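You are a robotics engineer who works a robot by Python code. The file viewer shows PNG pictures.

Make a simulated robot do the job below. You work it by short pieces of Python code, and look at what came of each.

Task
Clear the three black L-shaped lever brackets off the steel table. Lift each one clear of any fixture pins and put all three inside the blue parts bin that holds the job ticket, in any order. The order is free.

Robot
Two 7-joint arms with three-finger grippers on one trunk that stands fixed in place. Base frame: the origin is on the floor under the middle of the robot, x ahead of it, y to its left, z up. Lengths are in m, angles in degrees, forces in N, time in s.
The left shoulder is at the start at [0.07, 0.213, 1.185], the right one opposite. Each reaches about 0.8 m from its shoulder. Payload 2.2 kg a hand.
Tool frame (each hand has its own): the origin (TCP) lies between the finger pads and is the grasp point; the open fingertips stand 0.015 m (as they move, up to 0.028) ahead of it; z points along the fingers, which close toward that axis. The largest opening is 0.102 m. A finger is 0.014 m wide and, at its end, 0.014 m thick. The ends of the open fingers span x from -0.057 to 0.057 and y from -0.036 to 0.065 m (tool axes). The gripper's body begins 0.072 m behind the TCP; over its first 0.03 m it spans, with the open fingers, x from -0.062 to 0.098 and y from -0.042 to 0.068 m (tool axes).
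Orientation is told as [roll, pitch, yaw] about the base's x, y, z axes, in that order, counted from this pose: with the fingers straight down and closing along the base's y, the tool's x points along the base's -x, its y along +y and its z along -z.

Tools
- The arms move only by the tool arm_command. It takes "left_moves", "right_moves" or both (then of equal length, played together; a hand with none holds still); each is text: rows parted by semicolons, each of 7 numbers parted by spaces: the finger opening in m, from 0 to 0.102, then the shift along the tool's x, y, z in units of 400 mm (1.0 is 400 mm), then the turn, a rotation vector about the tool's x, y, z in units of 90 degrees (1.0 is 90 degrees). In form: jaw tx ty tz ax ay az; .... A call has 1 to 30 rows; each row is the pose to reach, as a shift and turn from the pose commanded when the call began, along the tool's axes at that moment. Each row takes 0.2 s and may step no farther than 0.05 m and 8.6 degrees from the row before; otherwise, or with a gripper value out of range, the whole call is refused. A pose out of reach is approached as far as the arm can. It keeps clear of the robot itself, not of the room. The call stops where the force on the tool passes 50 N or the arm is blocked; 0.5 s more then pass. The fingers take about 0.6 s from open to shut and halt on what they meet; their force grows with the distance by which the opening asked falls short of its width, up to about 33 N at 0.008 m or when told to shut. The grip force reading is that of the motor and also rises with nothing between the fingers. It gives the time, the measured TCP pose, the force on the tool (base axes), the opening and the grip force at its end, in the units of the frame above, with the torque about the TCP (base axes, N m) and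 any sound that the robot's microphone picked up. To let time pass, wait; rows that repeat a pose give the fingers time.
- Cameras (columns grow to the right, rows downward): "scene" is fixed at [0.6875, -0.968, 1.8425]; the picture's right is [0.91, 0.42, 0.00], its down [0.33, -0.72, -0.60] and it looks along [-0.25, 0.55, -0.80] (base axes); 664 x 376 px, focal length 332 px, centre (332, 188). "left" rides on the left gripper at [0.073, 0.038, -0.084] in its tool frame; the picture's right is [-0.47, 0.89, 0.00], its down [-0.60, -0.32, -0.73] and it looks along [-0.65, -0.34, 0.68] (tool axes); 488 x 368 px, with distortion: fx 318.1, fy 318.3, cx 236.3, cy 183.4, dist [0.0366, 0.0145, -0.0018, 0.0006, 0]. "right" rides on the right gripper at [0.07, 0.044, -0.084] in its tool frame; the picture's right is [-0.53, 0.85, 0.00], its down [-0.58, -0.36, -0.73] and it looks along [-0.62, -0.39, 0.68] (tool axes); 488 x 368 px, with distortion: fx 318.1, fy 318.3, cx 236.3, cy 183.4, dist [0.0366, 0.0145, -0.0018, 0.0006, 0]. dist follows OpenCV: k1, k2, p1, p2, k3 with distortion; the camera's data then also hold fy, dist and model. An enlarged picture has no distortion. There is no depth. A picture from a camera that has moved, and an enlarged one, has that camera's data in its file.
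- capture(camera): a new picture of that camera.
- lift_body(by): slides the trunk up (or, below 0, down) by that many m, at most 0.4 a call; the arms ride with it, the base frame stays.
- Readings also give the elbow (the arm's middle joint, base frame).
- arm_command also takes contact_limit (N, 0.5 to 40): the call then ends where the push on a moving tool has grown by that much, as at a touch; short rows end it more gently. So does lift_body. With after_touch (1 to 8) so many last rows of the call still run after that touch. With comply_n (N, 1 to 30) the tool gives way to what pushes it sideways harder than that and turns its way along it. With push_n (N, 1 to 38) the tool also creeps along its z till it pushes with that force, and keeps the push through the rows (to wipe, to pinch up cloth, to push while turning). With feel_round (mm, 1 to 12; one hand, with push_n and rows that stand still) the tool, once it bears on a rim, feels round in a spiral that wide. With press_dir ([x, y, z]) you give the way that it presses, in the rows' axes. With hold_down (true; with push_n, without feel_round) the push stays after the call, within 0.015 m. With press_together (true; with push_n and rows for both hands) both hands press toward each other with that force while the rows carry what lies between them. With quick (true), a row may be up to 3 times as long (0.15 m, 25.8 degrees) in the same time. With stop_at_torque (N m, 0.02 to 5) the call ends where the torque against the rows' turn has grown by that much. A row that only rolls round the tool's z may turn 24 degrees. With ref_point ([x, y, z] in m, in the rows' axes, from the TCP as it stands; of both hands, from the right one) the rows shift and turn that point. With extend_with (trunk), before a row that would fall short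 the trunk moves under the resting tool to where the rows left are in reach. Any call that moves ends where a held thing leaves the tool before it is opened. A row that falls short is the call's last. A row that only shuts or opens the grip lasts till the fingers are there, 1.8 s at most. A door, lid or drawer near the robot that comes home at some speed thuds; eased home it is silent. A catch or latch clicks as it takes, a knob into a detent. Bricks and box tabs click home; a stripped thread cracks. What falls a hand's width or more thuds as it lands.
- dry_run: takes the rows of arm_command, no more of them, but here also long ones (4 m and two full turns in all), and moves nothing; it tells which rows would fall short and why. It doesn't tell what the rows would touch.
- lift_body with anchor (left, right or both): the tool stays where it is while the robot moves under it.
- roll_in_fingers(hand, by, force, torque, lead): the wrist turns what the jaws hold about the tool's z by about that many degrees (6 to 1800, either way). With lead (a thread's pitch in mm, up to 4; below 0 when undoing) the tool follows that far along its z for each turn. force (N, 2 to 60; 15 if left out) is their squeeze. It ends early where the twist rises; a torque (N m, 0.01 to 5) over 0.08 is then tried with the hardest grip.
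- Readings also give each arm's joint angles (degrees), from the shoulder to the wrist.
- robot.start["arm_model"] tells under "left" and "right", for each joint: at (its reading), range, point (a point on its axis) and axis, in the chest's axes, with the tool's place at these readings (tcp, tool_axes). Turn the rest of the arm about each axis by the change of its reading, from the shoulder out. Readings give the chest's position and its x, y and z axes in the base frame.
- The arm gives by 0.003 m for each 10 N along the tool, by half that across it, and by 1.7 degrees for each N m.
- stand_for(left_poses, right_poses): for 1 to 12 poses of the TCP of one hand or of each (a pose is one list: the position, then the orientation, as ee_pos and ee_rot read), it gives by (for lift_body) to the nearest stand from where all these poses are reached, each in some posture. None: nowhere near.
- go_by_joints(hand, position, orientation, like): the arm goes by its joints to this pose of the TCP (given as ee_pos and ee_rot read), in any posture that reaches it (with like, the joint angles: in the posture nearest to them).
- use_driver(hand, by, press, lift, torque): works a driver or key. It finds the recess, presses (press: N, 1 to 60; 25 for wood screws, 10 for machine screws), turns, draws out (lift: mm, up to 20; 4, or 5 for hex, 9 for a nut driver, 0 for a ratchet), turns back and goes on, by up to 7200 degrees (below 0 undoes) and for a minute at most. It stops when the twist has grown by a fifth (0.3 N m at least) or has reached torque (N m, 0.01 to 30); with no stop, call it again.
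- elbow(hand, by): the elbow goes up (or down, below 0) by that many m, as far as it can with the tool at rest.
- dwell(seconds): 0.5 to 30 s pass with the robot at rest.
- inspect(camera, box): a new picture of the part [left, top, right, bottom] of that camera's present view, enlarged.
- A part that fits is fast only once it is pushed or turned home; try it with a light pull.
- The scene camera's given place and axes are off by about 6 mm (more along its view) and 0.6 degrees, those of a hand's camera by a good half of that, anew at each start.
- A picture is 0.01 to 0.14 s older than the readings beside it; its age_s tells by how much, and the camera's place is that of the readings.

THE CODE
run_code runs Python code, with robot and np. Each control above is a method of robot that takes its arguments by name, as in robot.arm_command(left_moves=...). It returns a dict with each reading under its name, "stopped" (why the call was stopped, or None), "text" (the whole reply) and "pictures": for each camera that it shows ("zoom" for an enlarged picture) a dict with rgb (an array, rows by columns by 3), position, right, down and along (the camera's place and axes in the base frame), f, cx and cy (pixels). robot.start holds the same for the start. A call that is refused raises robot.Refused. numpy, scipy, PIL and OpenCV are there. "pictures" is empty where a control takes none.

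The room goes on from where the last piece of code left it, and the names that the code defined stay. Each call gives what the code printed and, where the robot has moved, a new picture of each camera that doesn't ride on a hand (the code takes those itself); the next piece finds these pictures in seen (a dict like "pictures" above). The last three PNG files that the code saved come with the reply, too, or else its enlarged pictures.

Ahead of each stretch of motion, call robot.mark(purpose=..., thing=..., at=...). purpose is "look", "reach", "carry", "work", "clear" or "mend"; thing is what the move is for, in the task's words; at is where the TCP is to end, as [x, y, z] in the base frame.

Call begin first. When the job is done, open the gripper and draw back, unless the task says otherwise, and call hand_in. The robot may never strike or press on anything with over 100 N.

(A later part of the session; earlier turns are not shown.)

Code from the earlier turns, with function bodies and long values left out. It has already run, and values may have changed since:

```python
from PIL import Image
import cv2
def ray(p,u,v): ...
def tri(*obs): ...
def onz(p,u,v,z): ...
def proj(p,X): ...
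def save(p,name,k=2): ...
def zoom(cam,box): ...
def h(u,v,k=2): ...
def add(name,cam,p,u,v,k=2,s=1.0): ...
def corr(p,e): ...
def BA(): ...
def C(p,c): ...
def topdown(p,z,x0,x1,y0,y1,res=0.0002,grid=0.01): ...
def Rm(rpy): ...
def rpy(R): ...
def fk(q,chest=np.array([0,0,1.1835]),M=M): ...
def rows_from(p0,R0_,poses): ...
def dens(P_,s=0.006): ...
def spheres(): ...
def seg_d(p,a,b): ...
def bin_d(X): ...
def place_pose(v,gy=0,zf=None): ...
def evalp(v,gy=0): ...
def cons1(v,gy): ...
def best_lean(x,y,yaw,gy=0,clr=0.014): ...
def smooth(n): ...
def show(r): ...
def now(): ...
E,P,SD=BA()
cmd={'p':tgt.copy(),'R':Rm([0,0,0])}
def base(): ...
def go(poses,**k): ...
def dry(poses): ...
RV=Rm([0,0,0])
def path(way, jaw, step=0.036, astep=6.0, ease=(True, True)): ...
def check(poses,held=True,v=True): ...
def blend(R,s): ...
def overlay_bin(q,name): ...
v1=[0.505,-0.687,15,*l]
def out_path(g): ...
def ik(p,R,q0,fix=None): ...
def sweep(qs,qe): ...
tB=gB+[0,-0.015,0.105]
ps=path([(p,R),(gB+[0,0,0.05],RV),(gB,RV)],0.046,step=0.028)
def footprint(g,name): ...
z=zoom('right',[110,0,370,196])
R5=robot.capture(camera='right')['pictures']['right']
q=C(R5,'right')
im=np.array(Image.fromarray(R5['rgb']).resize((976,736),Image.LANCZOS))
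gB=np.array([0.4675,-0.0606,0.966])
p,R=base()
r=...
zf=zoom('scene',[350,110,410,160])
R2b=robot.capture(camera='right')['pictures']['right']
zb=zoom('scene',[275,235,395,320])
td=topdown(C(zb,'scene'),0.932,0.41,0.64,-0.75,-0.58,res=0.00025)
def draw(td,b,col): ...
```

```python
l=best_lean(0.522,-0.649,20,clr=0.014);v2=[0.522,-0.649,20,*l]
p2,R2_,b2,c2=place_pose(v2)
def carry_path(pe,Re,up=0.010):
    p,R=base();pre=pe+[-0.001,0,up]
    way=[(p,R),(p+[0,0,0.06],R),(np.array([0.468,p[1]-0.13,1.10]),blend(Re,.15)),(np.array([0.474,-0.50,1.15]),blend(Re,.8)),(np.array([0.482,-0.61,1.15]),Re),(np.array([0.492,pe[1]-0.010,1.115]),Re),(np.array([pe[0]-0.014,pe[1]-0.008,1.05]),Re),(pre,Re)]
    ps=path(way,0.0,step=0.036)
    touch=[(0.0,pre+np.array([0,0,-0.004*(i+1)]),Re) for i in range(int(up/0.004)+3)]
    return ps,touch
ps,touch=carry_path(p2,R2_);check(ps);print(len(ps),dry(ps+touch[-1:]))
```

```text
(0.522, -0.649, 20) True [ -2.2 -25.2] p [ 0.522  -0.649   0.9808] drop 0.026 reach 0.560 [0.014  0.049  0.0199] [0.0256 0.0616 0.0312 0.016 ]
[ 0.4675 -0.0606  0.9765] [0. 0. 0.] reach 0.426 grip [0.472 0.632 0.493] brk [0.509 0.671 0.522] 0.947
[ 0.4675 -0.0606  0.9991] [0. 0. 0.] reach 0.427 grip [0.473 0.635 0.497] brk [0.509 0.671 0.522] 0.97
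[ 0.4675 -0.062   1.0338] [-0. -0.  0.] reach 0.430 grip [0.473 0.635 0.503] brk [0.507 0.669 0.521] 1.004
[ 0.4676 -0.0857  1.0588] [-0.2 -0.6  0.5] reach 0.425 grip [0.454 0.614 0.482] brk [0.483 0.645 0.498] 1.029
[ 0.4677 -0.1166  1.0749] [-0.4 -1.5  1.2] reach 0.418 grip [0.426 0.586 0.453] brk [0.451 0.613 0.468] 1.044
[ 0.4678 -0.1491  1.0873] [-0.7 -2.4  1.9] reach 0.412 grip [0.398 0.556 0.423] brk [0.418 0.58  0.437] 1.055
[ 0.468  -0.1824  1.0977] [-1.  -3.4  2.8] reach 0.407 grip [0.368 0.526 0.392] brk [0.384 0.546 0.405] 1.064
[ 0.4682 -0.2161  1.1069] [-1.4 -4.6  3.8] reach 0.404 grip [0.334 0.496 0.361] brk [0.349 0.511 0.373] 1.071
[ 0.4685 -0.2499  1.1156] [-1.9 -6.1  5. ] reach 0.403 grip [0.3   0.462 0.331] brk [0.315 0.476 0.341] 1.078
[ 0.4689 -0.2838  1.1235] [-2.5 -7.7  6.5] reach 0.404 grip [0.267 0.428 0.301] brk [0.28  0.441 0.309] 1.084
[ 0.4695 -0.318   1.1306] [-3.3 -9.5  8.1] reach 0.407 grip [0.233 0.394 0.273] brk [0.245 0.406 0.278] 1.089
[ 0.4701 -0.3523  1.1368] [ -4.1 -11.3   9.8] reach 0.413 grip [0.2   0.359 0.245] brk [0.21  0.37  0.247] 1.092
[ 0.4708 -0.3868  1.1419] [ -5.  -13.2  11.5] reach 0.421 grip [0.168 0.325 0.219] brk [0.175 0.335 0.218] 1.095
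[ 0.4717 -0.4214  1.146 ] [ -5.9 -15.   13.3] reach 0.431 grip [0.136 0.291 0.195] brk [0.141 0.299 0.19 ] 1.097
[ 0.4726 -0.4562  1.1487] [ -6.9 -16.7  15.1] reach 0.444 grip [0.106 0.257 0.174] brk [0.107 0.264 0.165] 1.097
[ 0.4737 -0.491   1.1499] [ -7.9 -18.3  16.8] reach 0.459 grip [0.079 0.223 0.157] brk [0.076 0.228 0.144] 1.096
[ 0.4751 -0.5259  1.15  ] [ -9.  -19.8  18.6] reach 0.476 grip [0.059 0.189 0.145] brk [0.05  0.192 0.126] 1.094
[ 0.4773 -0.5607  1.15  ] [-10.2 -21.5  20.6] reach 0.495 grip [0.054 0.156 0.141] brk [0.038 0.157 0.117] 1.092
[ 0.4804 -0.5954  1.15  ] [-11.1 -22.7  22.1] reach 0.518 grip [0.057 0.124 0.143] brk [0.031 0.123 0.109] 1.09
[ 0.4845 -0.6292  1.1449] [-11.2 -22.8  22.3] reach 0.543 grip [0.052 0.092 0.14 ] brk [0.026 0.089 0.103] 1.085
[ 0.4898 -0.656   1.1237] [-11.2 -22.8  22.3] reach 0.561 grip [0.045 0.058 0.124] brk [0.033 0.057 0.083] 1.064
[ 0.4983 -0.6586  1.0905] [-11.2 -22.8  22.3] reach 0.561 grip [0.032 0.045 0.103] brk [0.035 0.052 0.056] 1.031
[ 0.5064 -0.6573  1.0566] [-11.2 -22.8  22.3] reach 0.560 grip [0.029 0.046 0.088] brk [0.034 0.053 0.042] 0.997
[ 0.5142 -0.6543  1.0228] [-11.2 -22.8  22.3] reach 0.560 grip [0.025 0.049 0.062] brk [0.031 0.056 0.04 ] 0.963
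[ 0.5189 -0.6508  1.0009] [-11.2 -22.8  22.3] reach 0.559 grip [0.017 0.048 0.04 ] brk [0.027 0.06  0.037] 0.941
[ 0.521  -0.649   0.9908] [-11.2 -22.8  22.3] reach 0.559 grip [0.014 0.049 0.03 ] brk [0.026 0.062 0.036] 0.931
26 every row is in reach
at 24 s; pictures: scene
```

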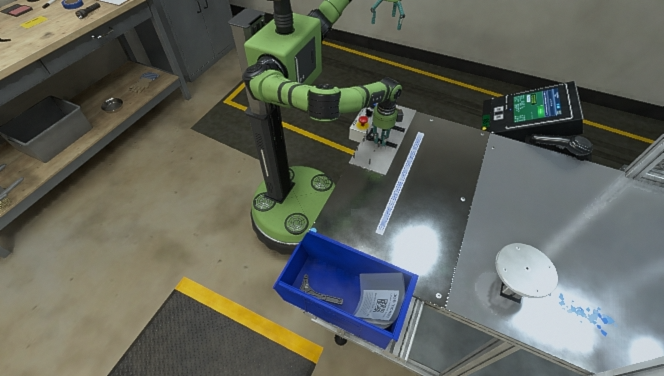

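```python
def carry_path(pe,Re,up=0.010,step=0.033):
    p,R=base();pre=pe+[-0.001,0,up]
    way=[(p,R),(p+[0,0,0.06],R),(np.array([0.468,p[1]-0.13,1.10]),blend(Re,.15)),(np.array([0.473,-0.50,1.158]),blend(Re,.8)),(np.array([0.479,-0.612,1.158]),Re),(np.array([0.488,-0.661,1.118]),Re),(np.array([pe[0]-0.014,min(pe[1],-0.658),1.05]),Re),(pre,Re)]
    ps=path(way,0.0,step=step)
    touch=[(0.0,pre+np.array([0,0,-0.004*(i+1)]),Re) for i in range(int(up/0.004)+3)]
    return ps,touch
ps,touch=carry_path(p2,R2_);t=dry(ps);print(len(ps),t)
if 'every row' in t:
    robot.mark(purpose='carry',thing='second black L-shaped lever bracket to the blue parts bin',at=[float(v) for v in p2])
    r=go(ps)
    if r['stopped'] is None and np.linalg.norm(r['right_contact_force'])<2.5 and np.linalg.norm(now()[0]-ps[-1][1])<0.004:
        r=go(touch,contact_limit=2.0)
zb=zoom('scene',[275,235,395,320]);overlay_bin(C(zb,'scene'),'zb.png')
R4=robot.capture(camera='right')['pictures']['right'];save(R4,'R4.png')
```

```text
28 every row is in reach
stopped: None | t 30.1
  right_ee_pos [0.5207, -0.6489, 0.9912]
  right_ee_rot [-11.4, -22.8, 22.4]
  right_contact_force [-1.0, -0.4, 0.4]
  right_moment [0.04, 0.04, 0.0]
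  right_grip_width 0.0191
  right_grasp_force 32.9
  right_joint angles [101.3, 70.5, -110.5, 44.3, 110.2, -62.5, -50.3]
  right_elbow [0.1951, -0.4874, 1.1987]
  chest position [-0.0008, -0.0004, 1.1834]
stopped: stopped in row 4 (right hand): the force on the tool changed by as much as was asked; the commanded pose now lies on the row's line, as far along as the tool got | t 31.4
  right_ee_pos [0.521, -0.6498, 0.9828]
  right_ee_rot [-11.4, -22.7, 22.4]
  right_contact_force [-0.7, -0.5, 0.7]
  right_moment [0.01, 0.01, -0.02]
  right_grip_width 0.0191
  right_grasp_force 32.6
  right_joint angles [99.7, 70.5, -110.1, 44.2, 110.7, -61.6, -50.6]
  right_elbow [0.1941, -0.4904, 1.1985]
  chest position [-0.0008, -0.0004, 1.1833]
at 31 s; pictures: scene, zb.png, R4.png
```

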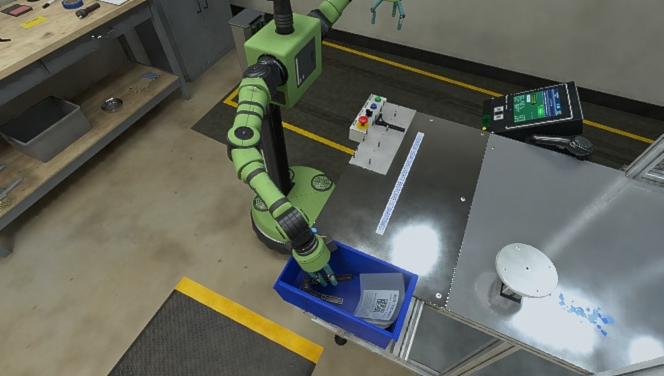

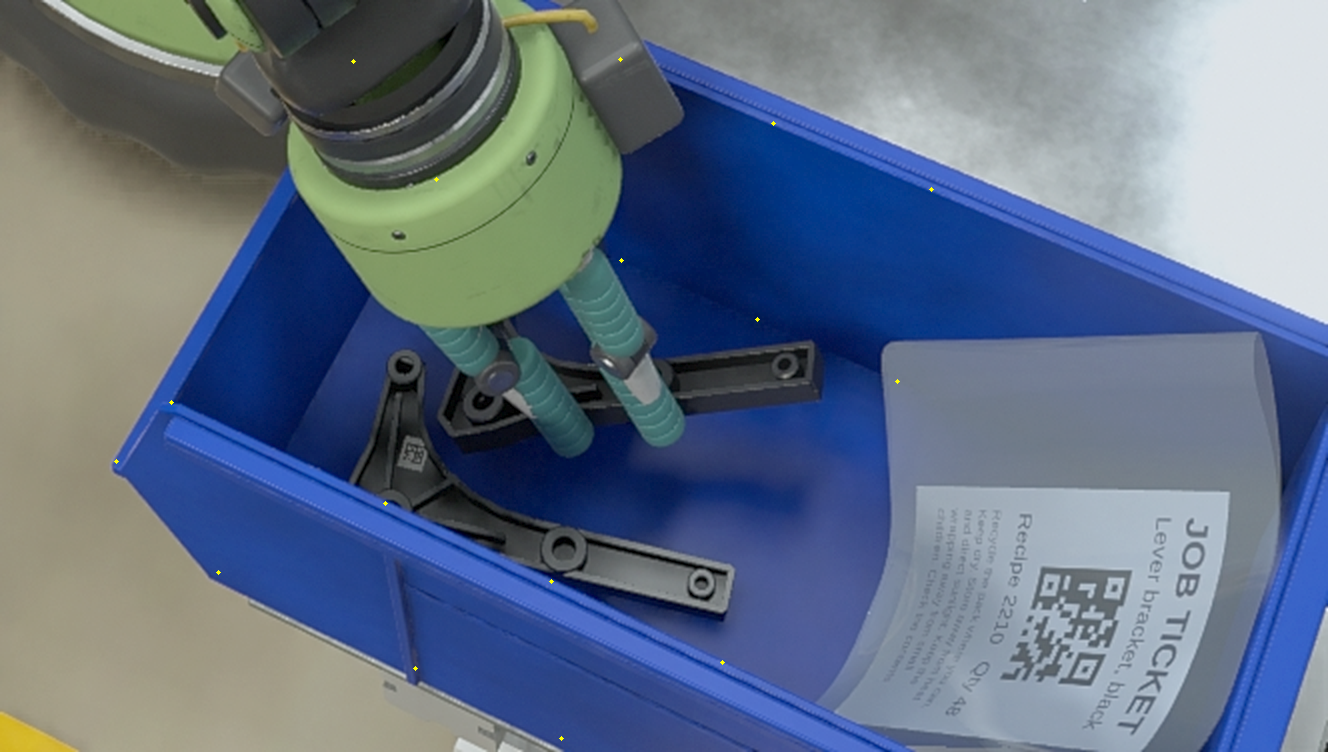

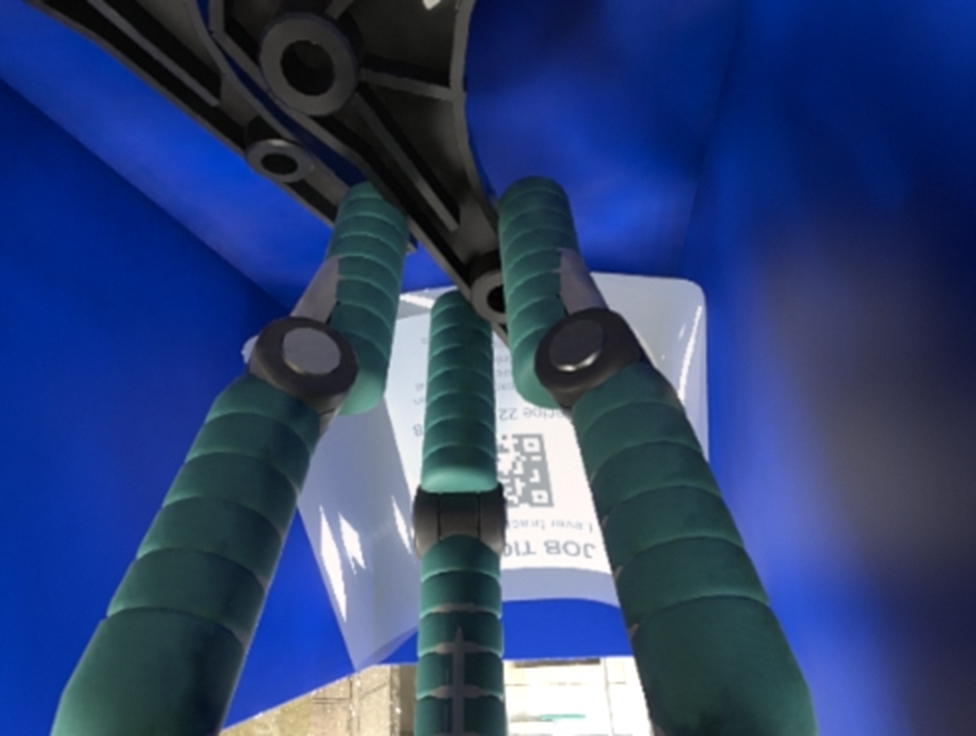

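```python
p,R=base()
robot.mark(purpose='clear',thing='second black L-shaped lever bracket',at=[float(v) for v in p])
r=go([(0.028,p,R),(0.046,p,R)])
zb=zoom('scene',[275,235,395,320]);overlay_bin(C(zb,'scene'),'zb.png')
gC=np.array([0.4678,0.0365,0.966])
def out_path(g):
    p,R=base()
    up=[(p,R),(np.array([p[0]-0.018,-0.657,1.06]),R),(np.array([0.484,-0.638,1.128]),R),(np.array([0.472,-0.55,1.14]),blend(R,.85)),(np.array([0.468,(g[1]-0.55)/2,1.115]),blend(R,.3)),(g+[0,-0.04,0.085],RV),(g+[0,0,0.05],RV)]
    return path(up,0.046,step=0.04)
ps=out_path(gC);check(ps,held=False);print(len(ps),dry(ps+[(0.046,gC,RV)]))
```

```text
stopped: None | t 32.3
  right_ee_pos [0.5211, -0.6498, 0.9829]
  right_ee_rot [-11.3, -22.9, 22.5]
  right_contact_force [0.2, 0.5, -0.2]
  right_moment [0.03, 0.02, -0.01]
  right_grip_width 0.0441
  right_grasp_force 0.0
  right_joint angles [99.7, 70.5, -110.0, 44.2, 110.7, -61.6, -50.6]
  right_elbow [0.1953, -0.4899, 1.1972]
  chest position [-0.0008, -0.0004, 1.1834]
[ 0.5186 -0.6525  0.994 ] [-11.4 -22.7  22.4] reach 0.560 grip [0.018 0.046 0.033] brk  0.934
[ 0.5131 -0.6558  1.0185] [-11.4 -22.7  22.4] reach 0.560 grip [0.026 0.048 0.058] brk  0.959
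[ 0.5039 -0.657   1.0564] [-11.4 -22.7  22.4] reach 0.558 grip [0.029 0.047 0.086] brk  0.997
[ 0.4946 -0.6528  1.094 ] [-11.4 -22.7  22.4] reach 0.555 grip [0.027 0.051 0.103] brk  1.034
[ 0.4841 -0.6381  1.1279] [-11.4 -22.7  22.4] reach 0.545 grip [0.038 0.076 0.125] brk  1.068
[ 0.4764 -0.6011  1.1366] [-10.5 -21.6  21. ] reach 0.518 grip [0.043 0.113 0.129] brk  1.078
[ 0.4726 -0.5624  1.1398] [ -9.4 -20.1  19.1] reach 0.494 grip [0.044 0.151 0.13 ] brk  1.083
[ 0.4713 -0.5234  1.1397] [ -8.3 -18.6  17.4] reach 0.472 grip [0.051 0.189 0.135] brk  1.085
[ 0.4704 -0.4844  1.1383] [ -7.2 -16.9  15.6] reach 0.452 grip [0.077 0.227 0.149] brk  1.086
[ 0.4696 -0.4454  1.1358] [ -6.2 -15.2  13.7] reach 0.436 grip [0.11  0.265 0.171] brk  1.086
[ 0.469  -0.4065  1.1325] [ -5.2 -13.5  11.9] reach 0.422 grip [0.146 0.304 0.197] brk  1.085
[ 0.4686 -0.3677  1.1286] [ -4.4 -11.7  10.2] reach 0.412 grip [0.183 0.343 0.227] brk  1.083
[ 0.4683 -0.3289  1.1241] [ -3.6 -10.    8.6] reach 0.405 grip [0.221 0.382 0.26 ] brk  1.081
[ 0.4681 -0.2902  1.1193] [-2.9 -8.5  7.2] reach 0.400 grip [0.259 0.421 0.294] brk  1.079
[ 0.468  -0.2515  1.1143] [-2.3 -7.1  5.9] reach 0.399 grip [0.298 0.46  0.329] brk  1.076
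[ 0.4679 -0.2128  1.1087] [-1.8 -5.7  4.7] reach 0.401 grip [0.337 0.498 0.364] brk  1.072
[ 0.4679 -0.1743  1.1022] [-1.3 -4.3  3.5] reach 0.406 grip [0.375 0.535 0.401] brk  1.067
[ 0.4679 -0.1361  1.0944] [-0.9 -2.9  2.4] reach 0.414 grip [0.413 0.57  0.437] brk  1.061
[ 0.4678 -0.0982  1.0851] [-0.5 -1.7  1.4] reach 0.424 grip [0.447 0.606 0.473] brk  1.053
[ 0.4678 -0.0608  1.0739] [-0.2 -0.7  0.6] reach 0.436 grip [0.481 0.641 0.509] brk  1.044
[ 0.4678 -0.0242  1.0603] [-0.  -0.1  0.1] reach 0.449 grip [0.514 0.675 0.544] brk  1.031
[0.4678 0.0101 1.042 ] [-0.  0.  0.] reach 0.462 grip [0.546 0.707 0.575] brk  1.013
[0.4678 0.0284 1.0244] [-0.  0.  0.] reach 0.469 grip [0.563 0.724 0.589] brk  0.995
[0.4678 0.0365 1.016 ] [-0.  0.  0.] reach 0.472 grip [0.57  0.732 0.595] brk  0.987
24 every row is in reach
at 32 s; pictures: scene, zb.png
```

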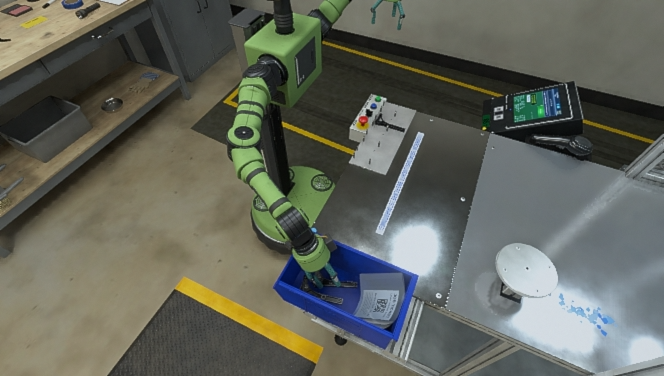

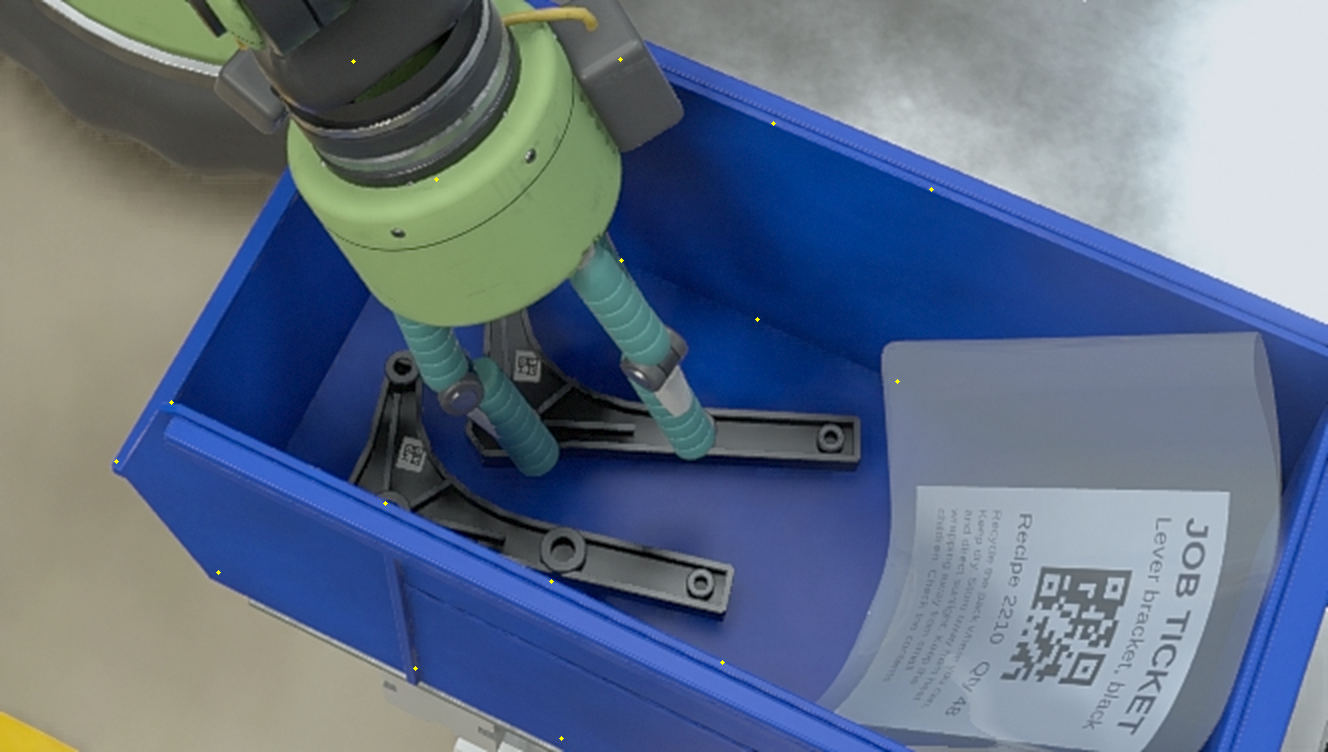

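```python
robot.mark(purpose='reach',thing='third black L-shaped lever bracket',at=[float(v) for v in gC])
r=go(ps)
footprint(gC,'fp.png')
zb=zoom('scene',[275,235,395,320])
td=topdown(C(zb,'scene'),0.933,0.41,0.64,-0.75,-0.58,res=0.00025)
for v,col in (((0.503,-0.665,0),(255,0,0)),((0.503,-0.668,15),(0,255,0))):
    l=best_lean(*v,clr=0.014);draw(td,evalp([*v,*l])['b'],col)
Image.fromarray(td).save('td.png')
```

```text
stopped: None | t 37.6
  right_ee_pos [0.4693, 0.0387, 1.0182]
  right_ee_rot [0.1, 0.0, -0.3]
  right_contact_force [-0.7, 0.1, 0.0]
  right_moment [0.0, 0.0, -0.04]
  right_grip_width 0.0441
  right_grasp_force 0.1
  right_joint angles [108.8, 5.8, -106.2, 82.7, 110.8, -78.9, 72.5]
  right_elbow [0.359, -0.2145, 1.2731]
  chest position [-0.0007, -0.0003, 1.1837]
(0.503, -0.665, 0) True [ -0.4 -28.1] p [ 0.503  -0.665   0.9771] drop 0.023 reach 0.560 [0.014  0.0305 0.0181] [0.019  0.0659 0.0245 0.0326]
(0.503, -0.668, 15) True [-13.4 -12.8] p [ 0.503  -0.668   0.9738] drop 0.020 reach 0.560 [0.014  0.0339 0.0307] [0.0442 0.0411 0.0068 0.0352]
at 38 s; pictures: scene, fp.png, td.png
```

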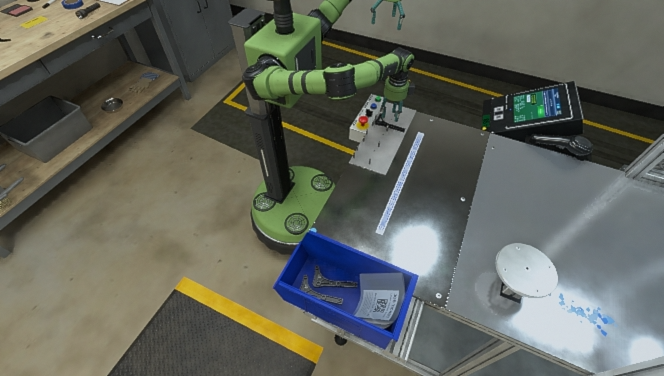

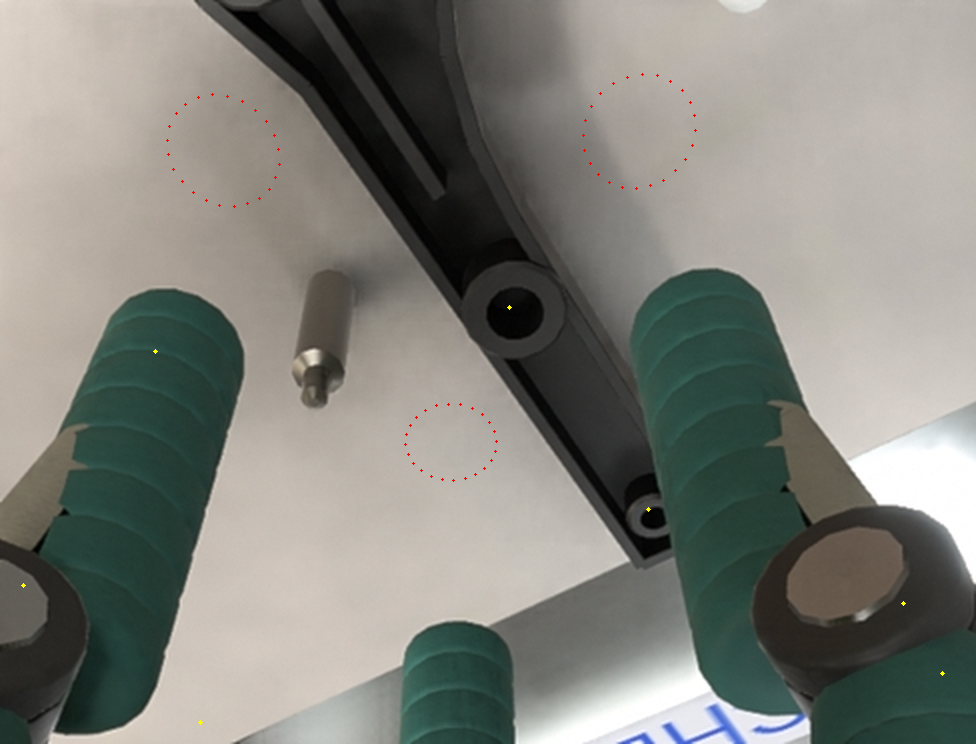

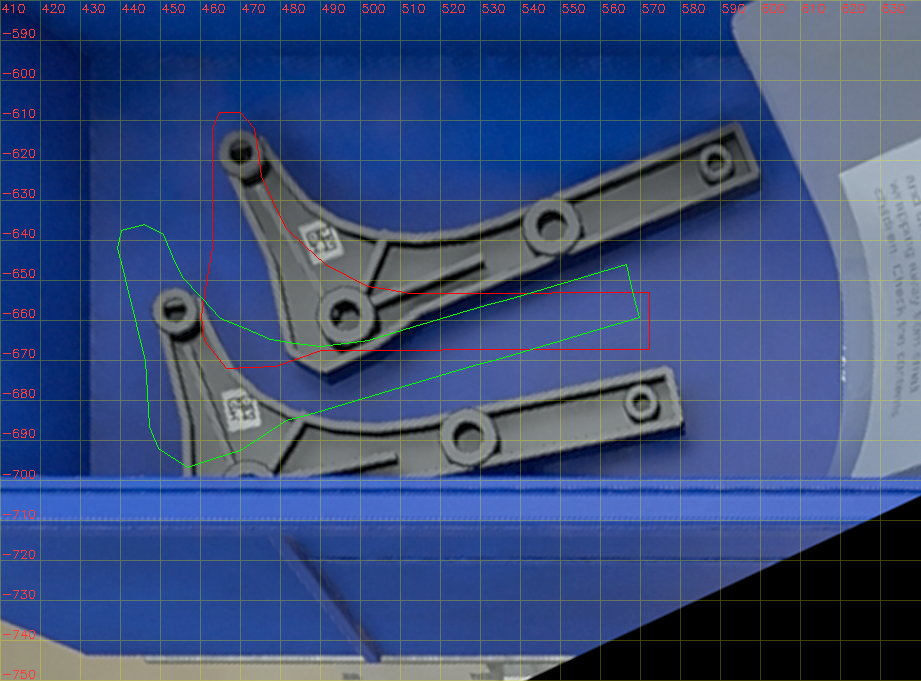

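```python
gC=np.array([0.4676,0.0367,0.966])
p,R=base()
r=go([(0.046,np.r_[(p+(gC-p)*min(1,2*s))[:2],(p+(gC-p)*s)[2]],RV) for s in smooth(5)])
if r['stopped'] is None and np.linalg.norm(r['right_contact_force'])<3 and np.linalg.norm(now()[0]-gC)<0.003:
    r=go([(0.0,gC,RV)])
zf=zoom('scene',[355,95,415,145]);save(zf,'zf.png')
R2c=robot.capture(camera='right')['pictures']['right'];save(R2c,'R2.png')
td=topdown(C(zb,'scene'),0.933,0.41,0.64,-0.75,-0.58,res=0.00025)
for v,col in (((0.510,-0.661,26,-8,-19),(255,0,0)),((0.508,-0.660,23,-8,-18),(0,255,0))):
    e=evalp(v);print(e['reach'],e['dg'],e['db'],e['drop']);draw(td,e['b'],col)
Image.fromarray(td).save('td.png')
```

```text
stopped: None | t 38.9
  right_ee_pos [0.4667, 0.0344, 0.9671]
  right_ee_rot [0.1, 0.1, 0.3]
  right_contact_force [0.2, -0.1, -0.3]
  right_moment [-0.01, 0.01, 0.0]
  right_grip_width 0.0441
  right_grasp_force 0.0
  right_joint angles [103.6, 5.9, -109.0, 84.5, 105.8, -74.3, 73.9]
  right_elbow [0.366, -0.2142, 1.2479]
  chest position [-0.0007, -0.0003, 1.1837]
stopped: None | t 39.8
  right_ee_pos [0.4684, 0.0375, 0.9642]
  right_ee_rot [0.1, 0.1, 0.1]
  right_contact_force [-0.5, 0.8, 2.3]
  right_moment [0.0, 0.0, -0.03]
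  right_grip_width 0.0196
  right_grasp_force 32.9
  right_joint angles [103.4, 5.4, -108.9, 83.8, 105.8, -74.4, 73.8]
  right_elbow [0.3669, -0.2168, 1.2476]
  chest position [-0.001, -0.0003, 1.1837]
0.5591408829533382 [0.0165 0.0386 0.0282] [0.0352 0.0411 0.0121 0.0304] 0.022714962283191142
0.5593611798228266 [0.0153 0.0406 0.0288] [0.0369 0.0446 0.0106 0.0314] 0.021764435368243795
at 40 s; pictures: scene, zf.png, R2.png, td.png
```

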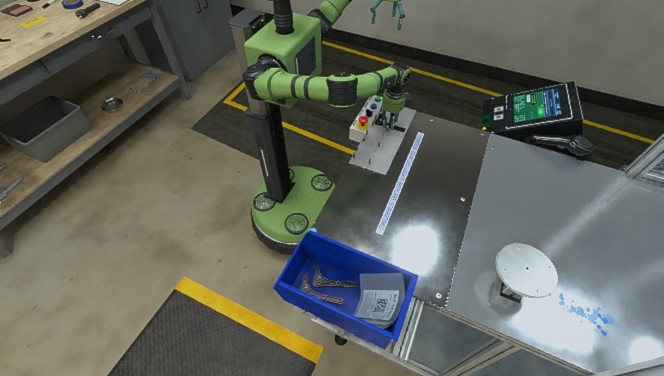

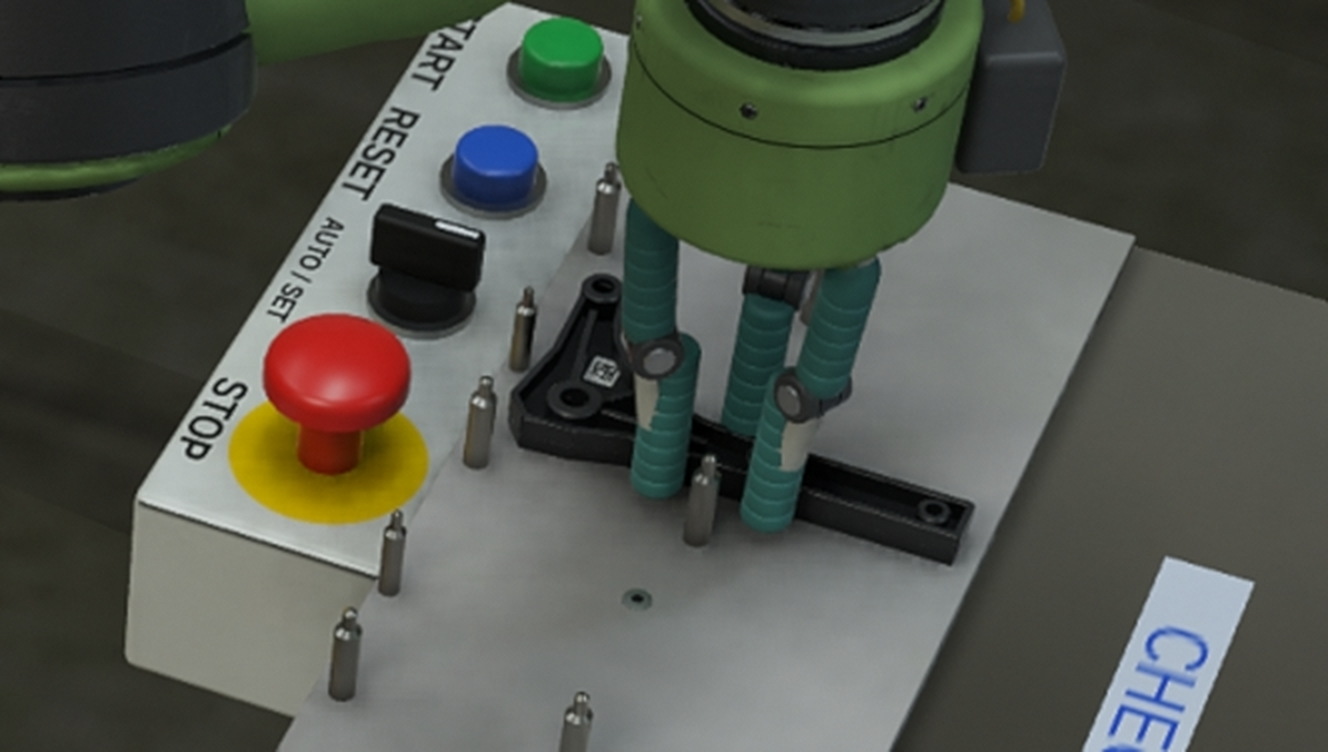

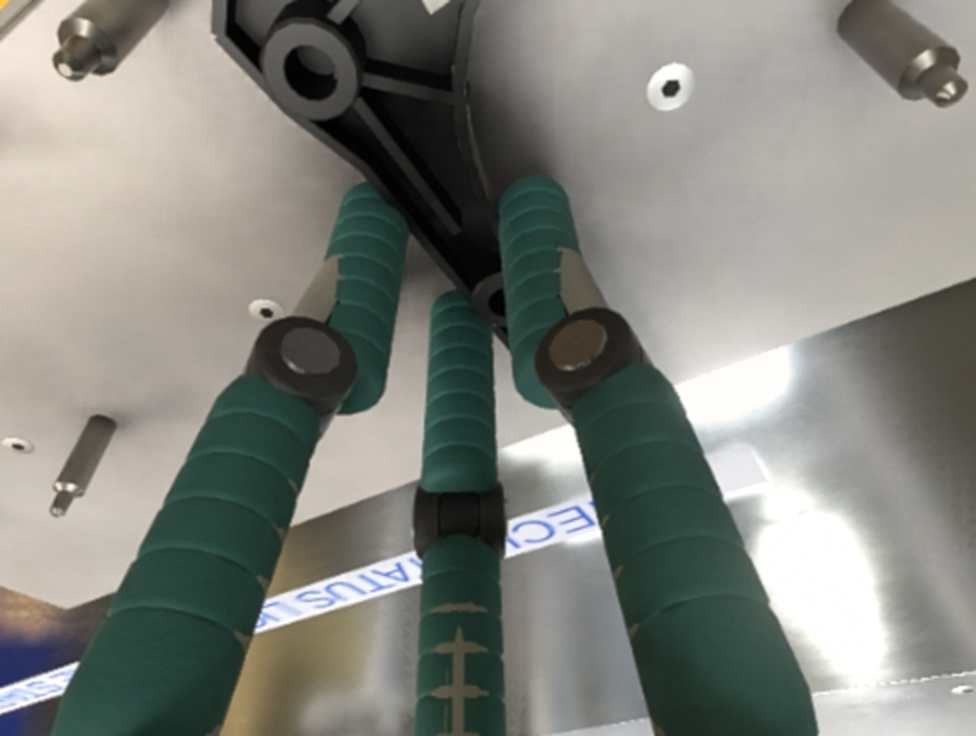

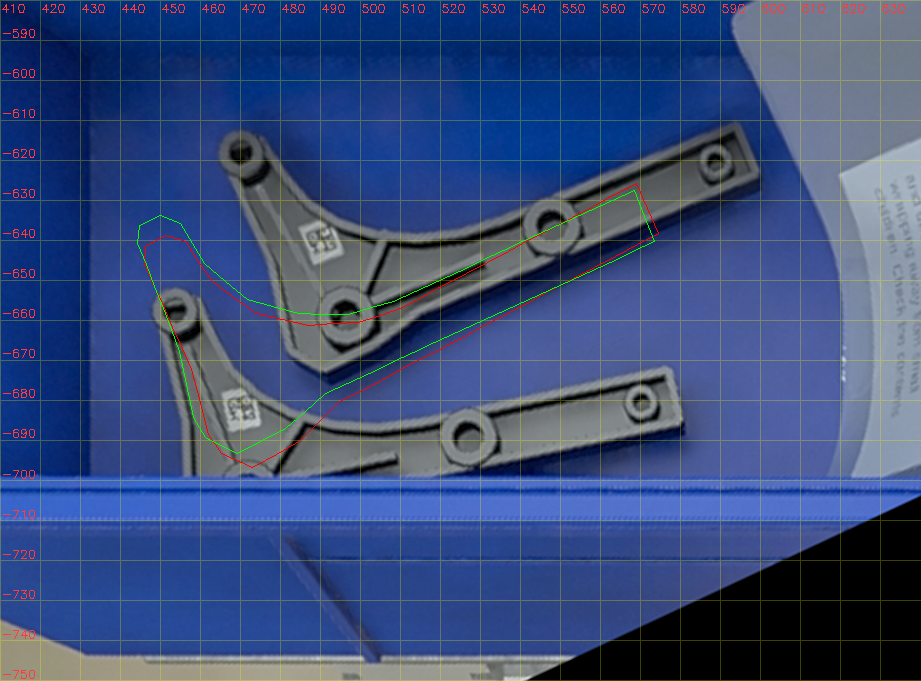

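```python
v3=[0.511,-0.659,25,-7.5,-19.5];e=evalp(v3);print(e['reach'],e['dg'],e['db'])
p3,R3_,b3,c3=place_pose(v3,zf=0.931)
ps,touch=carry_path(p3,R3_,up=0.011,step=0.0345);check(ps[-10:]);t=dry(ps);print(len(ps),t)
if 'every row' in t:
    robot.mark(purpose='carry',thing='third black L-shaped lever bracket to the blue parts bin',at=[float(v) for v in p3])
    r=go(ps)
    if r['stopped'] is None and np.linalg.norm(r['right_contact_force'])<2.5 and np.linalg.norm(now()[0]-ps[-1][1])<0.006:
        p,R=base()
        r=go([(0.0,p+[0,0,-0.004*(i+1)],R) for i in range(6)],contact_limit=2.0)
zb=zoom('scene',[275,235,395,320]);overlay_bin(C(zb,'scene'),'zb.png')
R4=robot.capture(camera='right')['pictures']['right'];save(R4,'R4.png')
```

```text
0.5585023525390359 [0.0155 0.0411 0.0276] [0.0339 0.0442 0.0138 0.0289]
[ 0.4742 -0.5362  1.158 ] [-13.  -13.   23.3] reach 0.487 grip [0.067 0.18  0.153] brk [0.056 0.18  0.134] 1.104
[ 0.4758 -0.5695  1.158 ] [-14.4 -13.8  25.4] reach 0.504 grip [0.067 0.15  0.152] brk [0.049 0.147 0.125] 1.102
[ 0.4782 -0.6028  1.158 ] [-15.3 -14.3  26.8] reach 0.525 grip [0.061 0.121 0.151] brk [0.043 0.116 0.118] 1.101
[ 0.4817 -0.6345  1.1503] [-15.4 -14.3  26.9] reach 0.547 grip [0.056 0.091 0.145] brk [0.041 0.085 0.11 ] 1.094
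[ 0.4863 -0.6581  1.1277] [-15.4 -14.3  26.9] reach 0.560 grip [0.049 0.059 0.127] brk [0.047 0.052 0.088] 1.071
[ 0.4911 -0.6604  1.0952] [-15.4 -14.3  26.9] reach 0.558 grip [0.037 0.041 0.104] brk [0.042 0.043 0.057] 1.038
[ 0.4951 -0.6592  1.0621] [-15.4 -14.3  26.9] reach 0.554 grip [0.033 0.041 0.083] brk [0.034 0.044 0.03 ] 1.005
[ 0.5014 -0.659   1.0293] [-15.4 -14.3  26.9] reach 0.554 grip [0.027 0.041 0.074] brk [0.034 0.044 0.023] 0.973
[ 0.5071 -0.659   1.0083] [-15.4 -14.3  26.9] reach 0.556 grip [0.021 0.041 0.058] brk [0.034 0.044 0.024] 0.952
[ 0.51   -0.659   0.9988] [-15.4 -14.3  26.9] reach 0.558 grip [0.018 0.041 0.048] brk [0.034 0.044 0.023] 0.942
30 every row is in reach
stopped: None | t 46.4
  right_ee_pos [0.5076, -0.6579, 1.0009]
  right_ee_rot [-15.5, -14.4, 26.8]
  right_contact_force [0.6, -0.1, 0.1]
  right_moment [0.04, -0.03, -0.01]
  right_grip_width 0.0193
  right_grasp_force 33.1
  right_joint angles [104.8, 70.6, -111.4, 47.1, 100.0, -66.9, -49.8]
  right_elbow [0.1901, -0.4896, 1.2049]
  chest position [-0.0009, -0.0004, 1.1831]
stopped: stopped in row 6 (right hand): the force on the tool changed by as much as was asked; the commanded pose now lies on the row's line, as far along as the tool got | t 48.1
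  right_ee_pos [0.5061, -0.6585, 0.9831]
  right_ee_rot [-15.4, -14.3, 26.8]
  right_contact_force [-0.1, 0.6, 0.3]
  right_moment [-0.04, -0.02, -0.01]
  right_grip_width 0.0193
  right_grasp_force 33.1
  right_joint angles [101.8, 70.7, -110.7, 47.0, 100.8, -64.7, -50.0]
  right_elbow [0.1944, -0.4866, 1.2009]
  chest position [-0.0007, -0.0007, 1.183]
at 48 s; pictures: scene, zb.png, R4.png
```

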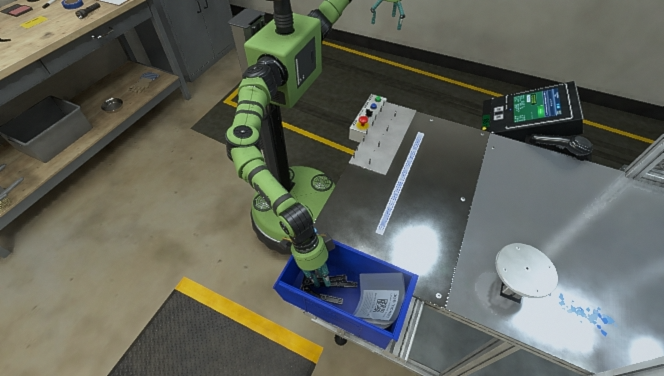

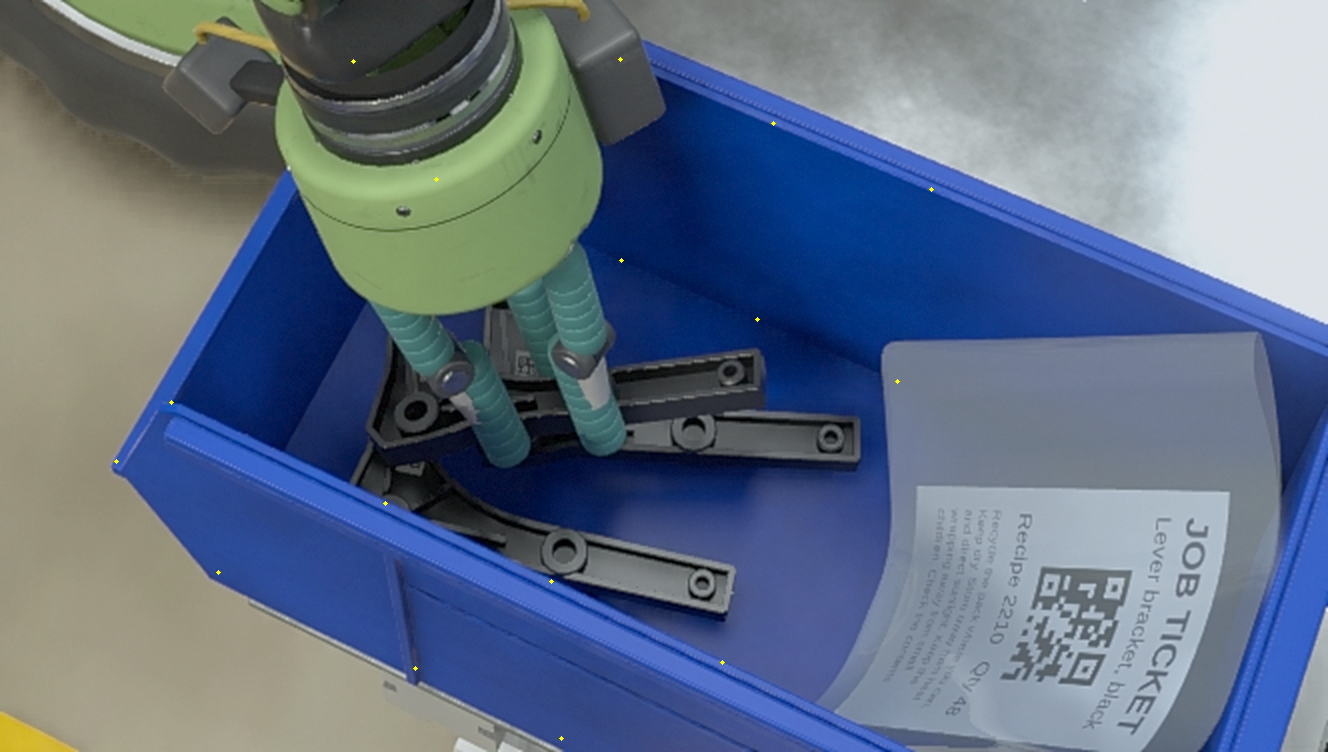

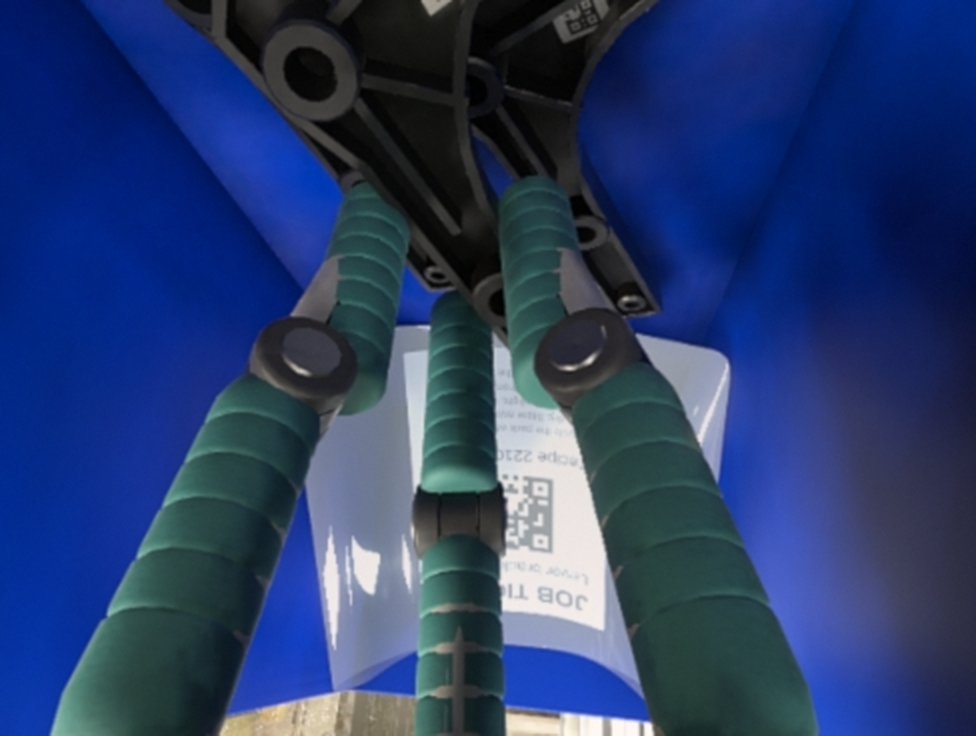

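```python
p,R=base()
end=np.array([0.41,-0.54,1.19])
robot.mark(purpose='clear',thing='third black L-shaped lever bracket',at=[float(v) for v in end])
r=go([(0.028,p,R),(0.046,p,R)])
zb=zoom('scene',[275,235,395,320]);overlay_bin(C(zb,'scene'),'zb.png')
p,R=base()
ps=path([(p,R),(np.array([0.488,-0.660,1.06]),R),(np.array([0.462,-0.635,1.135]),R),(end,blend(R,.8))],lambda s:0.046+0.054*np.clip((s-0.55)/0.35,0,1),step=0.04)
check(ps,held=False);print([round(x[0],3) for x in ps]);print(dry(ps))
```

```text
stopped: None | t 49.1
  right_ee_pos [0.5062, -0.6582, 0.9833]
  right_ee_rot [-15.5, -14.4, 26.9]
  right_contact_force [-0.3, -0.4, -0.1]
  right_moment [-0.01, -0.02, -0.03]
  right_grip_width 0.0443
  right_grasp_force 0.0
  right_joint angles [101.8, 70.7, -110.7, 47.0, 100.8, -64.6, -50.0]
  right_elbow [0.1944, -0.4866, 1.2009]
  chest position [-0.0007, -0.0004, 1.1831]
[ 0.504  -0.659   0.9938] [-15.4 -14.3  26.8] reach 0.554 grip [0.018 0.041 0.045] brk  0.937
[ 0.499  -0.6597  1.0169] [-15.4 -14.3  26.8] reach 0.552 grip [0.026 0.04  0.068] brk  0.96
[ 0.4902 -0.66    1.0521] [-15.4 -14.3  26.8] reach 0.550 grip [0.031 0.04  0.074] brk  0.995
[ 0.4803 -0.6562  1.0868] [-15.4 -14.3  26.8] reach 0.546 grip [0.033 0.044 0.09 ] brk  1.03
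[ 0.4694 -0.6441  1.1192] [-15.4 -14.3  26.8] reach 0.537 grip [0.033 0.065 0.112] brk  1.062
[ 0.4548 -0.6255  1.1467] [-15.3 -14.2  26.6] reach 0.523 grip [0.05  0.096 0.132] brk  1.09
[ 0.4395 -0.5999  1.1674] [-14.4 -13.7  25.2] reach 0.505 grip [0.071 0.129 0.15 ] brk  1.112
[ 0.4244 -0.5703  1.1819] [-13.1 -12.9  23.2] reach 0.485 grip [0.092 0.163 0.167] brk  1.128
[ 0.4145 -0.5497  1.188 ] [-12.2 -12.3  21.7] reach 0.471 grip [0.101 0.186 0.174] brk  1.136
[ 0.41 -0.54  1.19] [-11.7 -12.   21. ] reach 0.465 grip [0.104 0.196 0.177] brk  1.138
[np.float64(0.046), np.float64(0.046), np.float64(0.046), np.float64(0.046), np.float64(0.046), np.float64(0.058), np.float64(0.077), np.float64(0.097), np.float64(0.1), np.float64(0.1)]
every row is in reach
at 49 s; pictures: scene, zb.png
```

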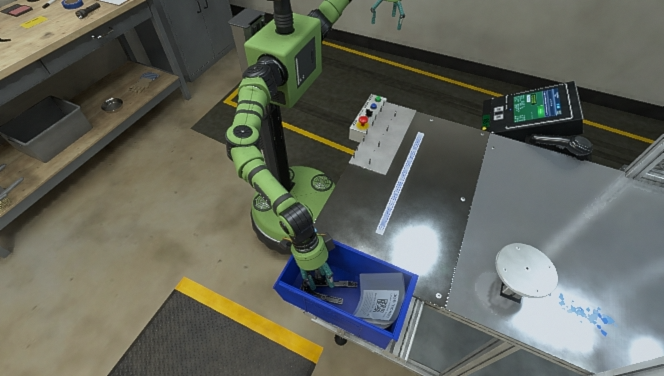

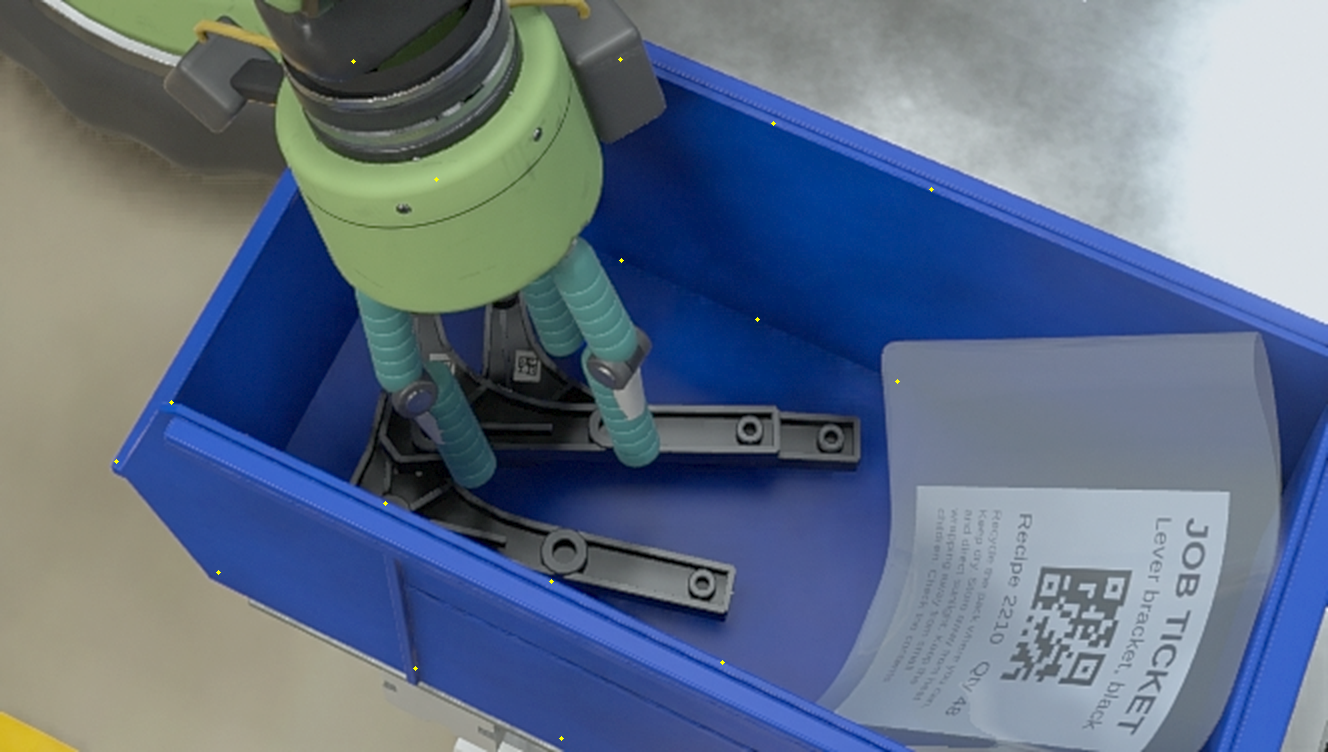

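```python
r=go(ps)
save(zoom('scene',[265,215,435,360]),'final_bin.png')
save(zoom('scene',[335,85,435,185]),'final_plate.png')
```

```text
stopped: None | t 51.6
  right_ee_pos [0.409, -0.5407, 1.1911]
  right_ee_rot [-12.2, -12.5, 20.9]
  right_contact_force [-0.5, 0.9, -0.1]
  right_moment [-0.03, -0.01, -0.03]
  right_grip_width 0.098
  right_grasp_force 0.1
  right_joint angles [136.5, 81.6, -101.3, 86.4, 85.8, -109.8, -18.2]
  right_elbow [0.1201, -0.5068, 1.2343]
  chest position [0.0006, 0.0016, 1.1844]
at 52 s; pictures: scene, final_bin.png, final_plate.png
```

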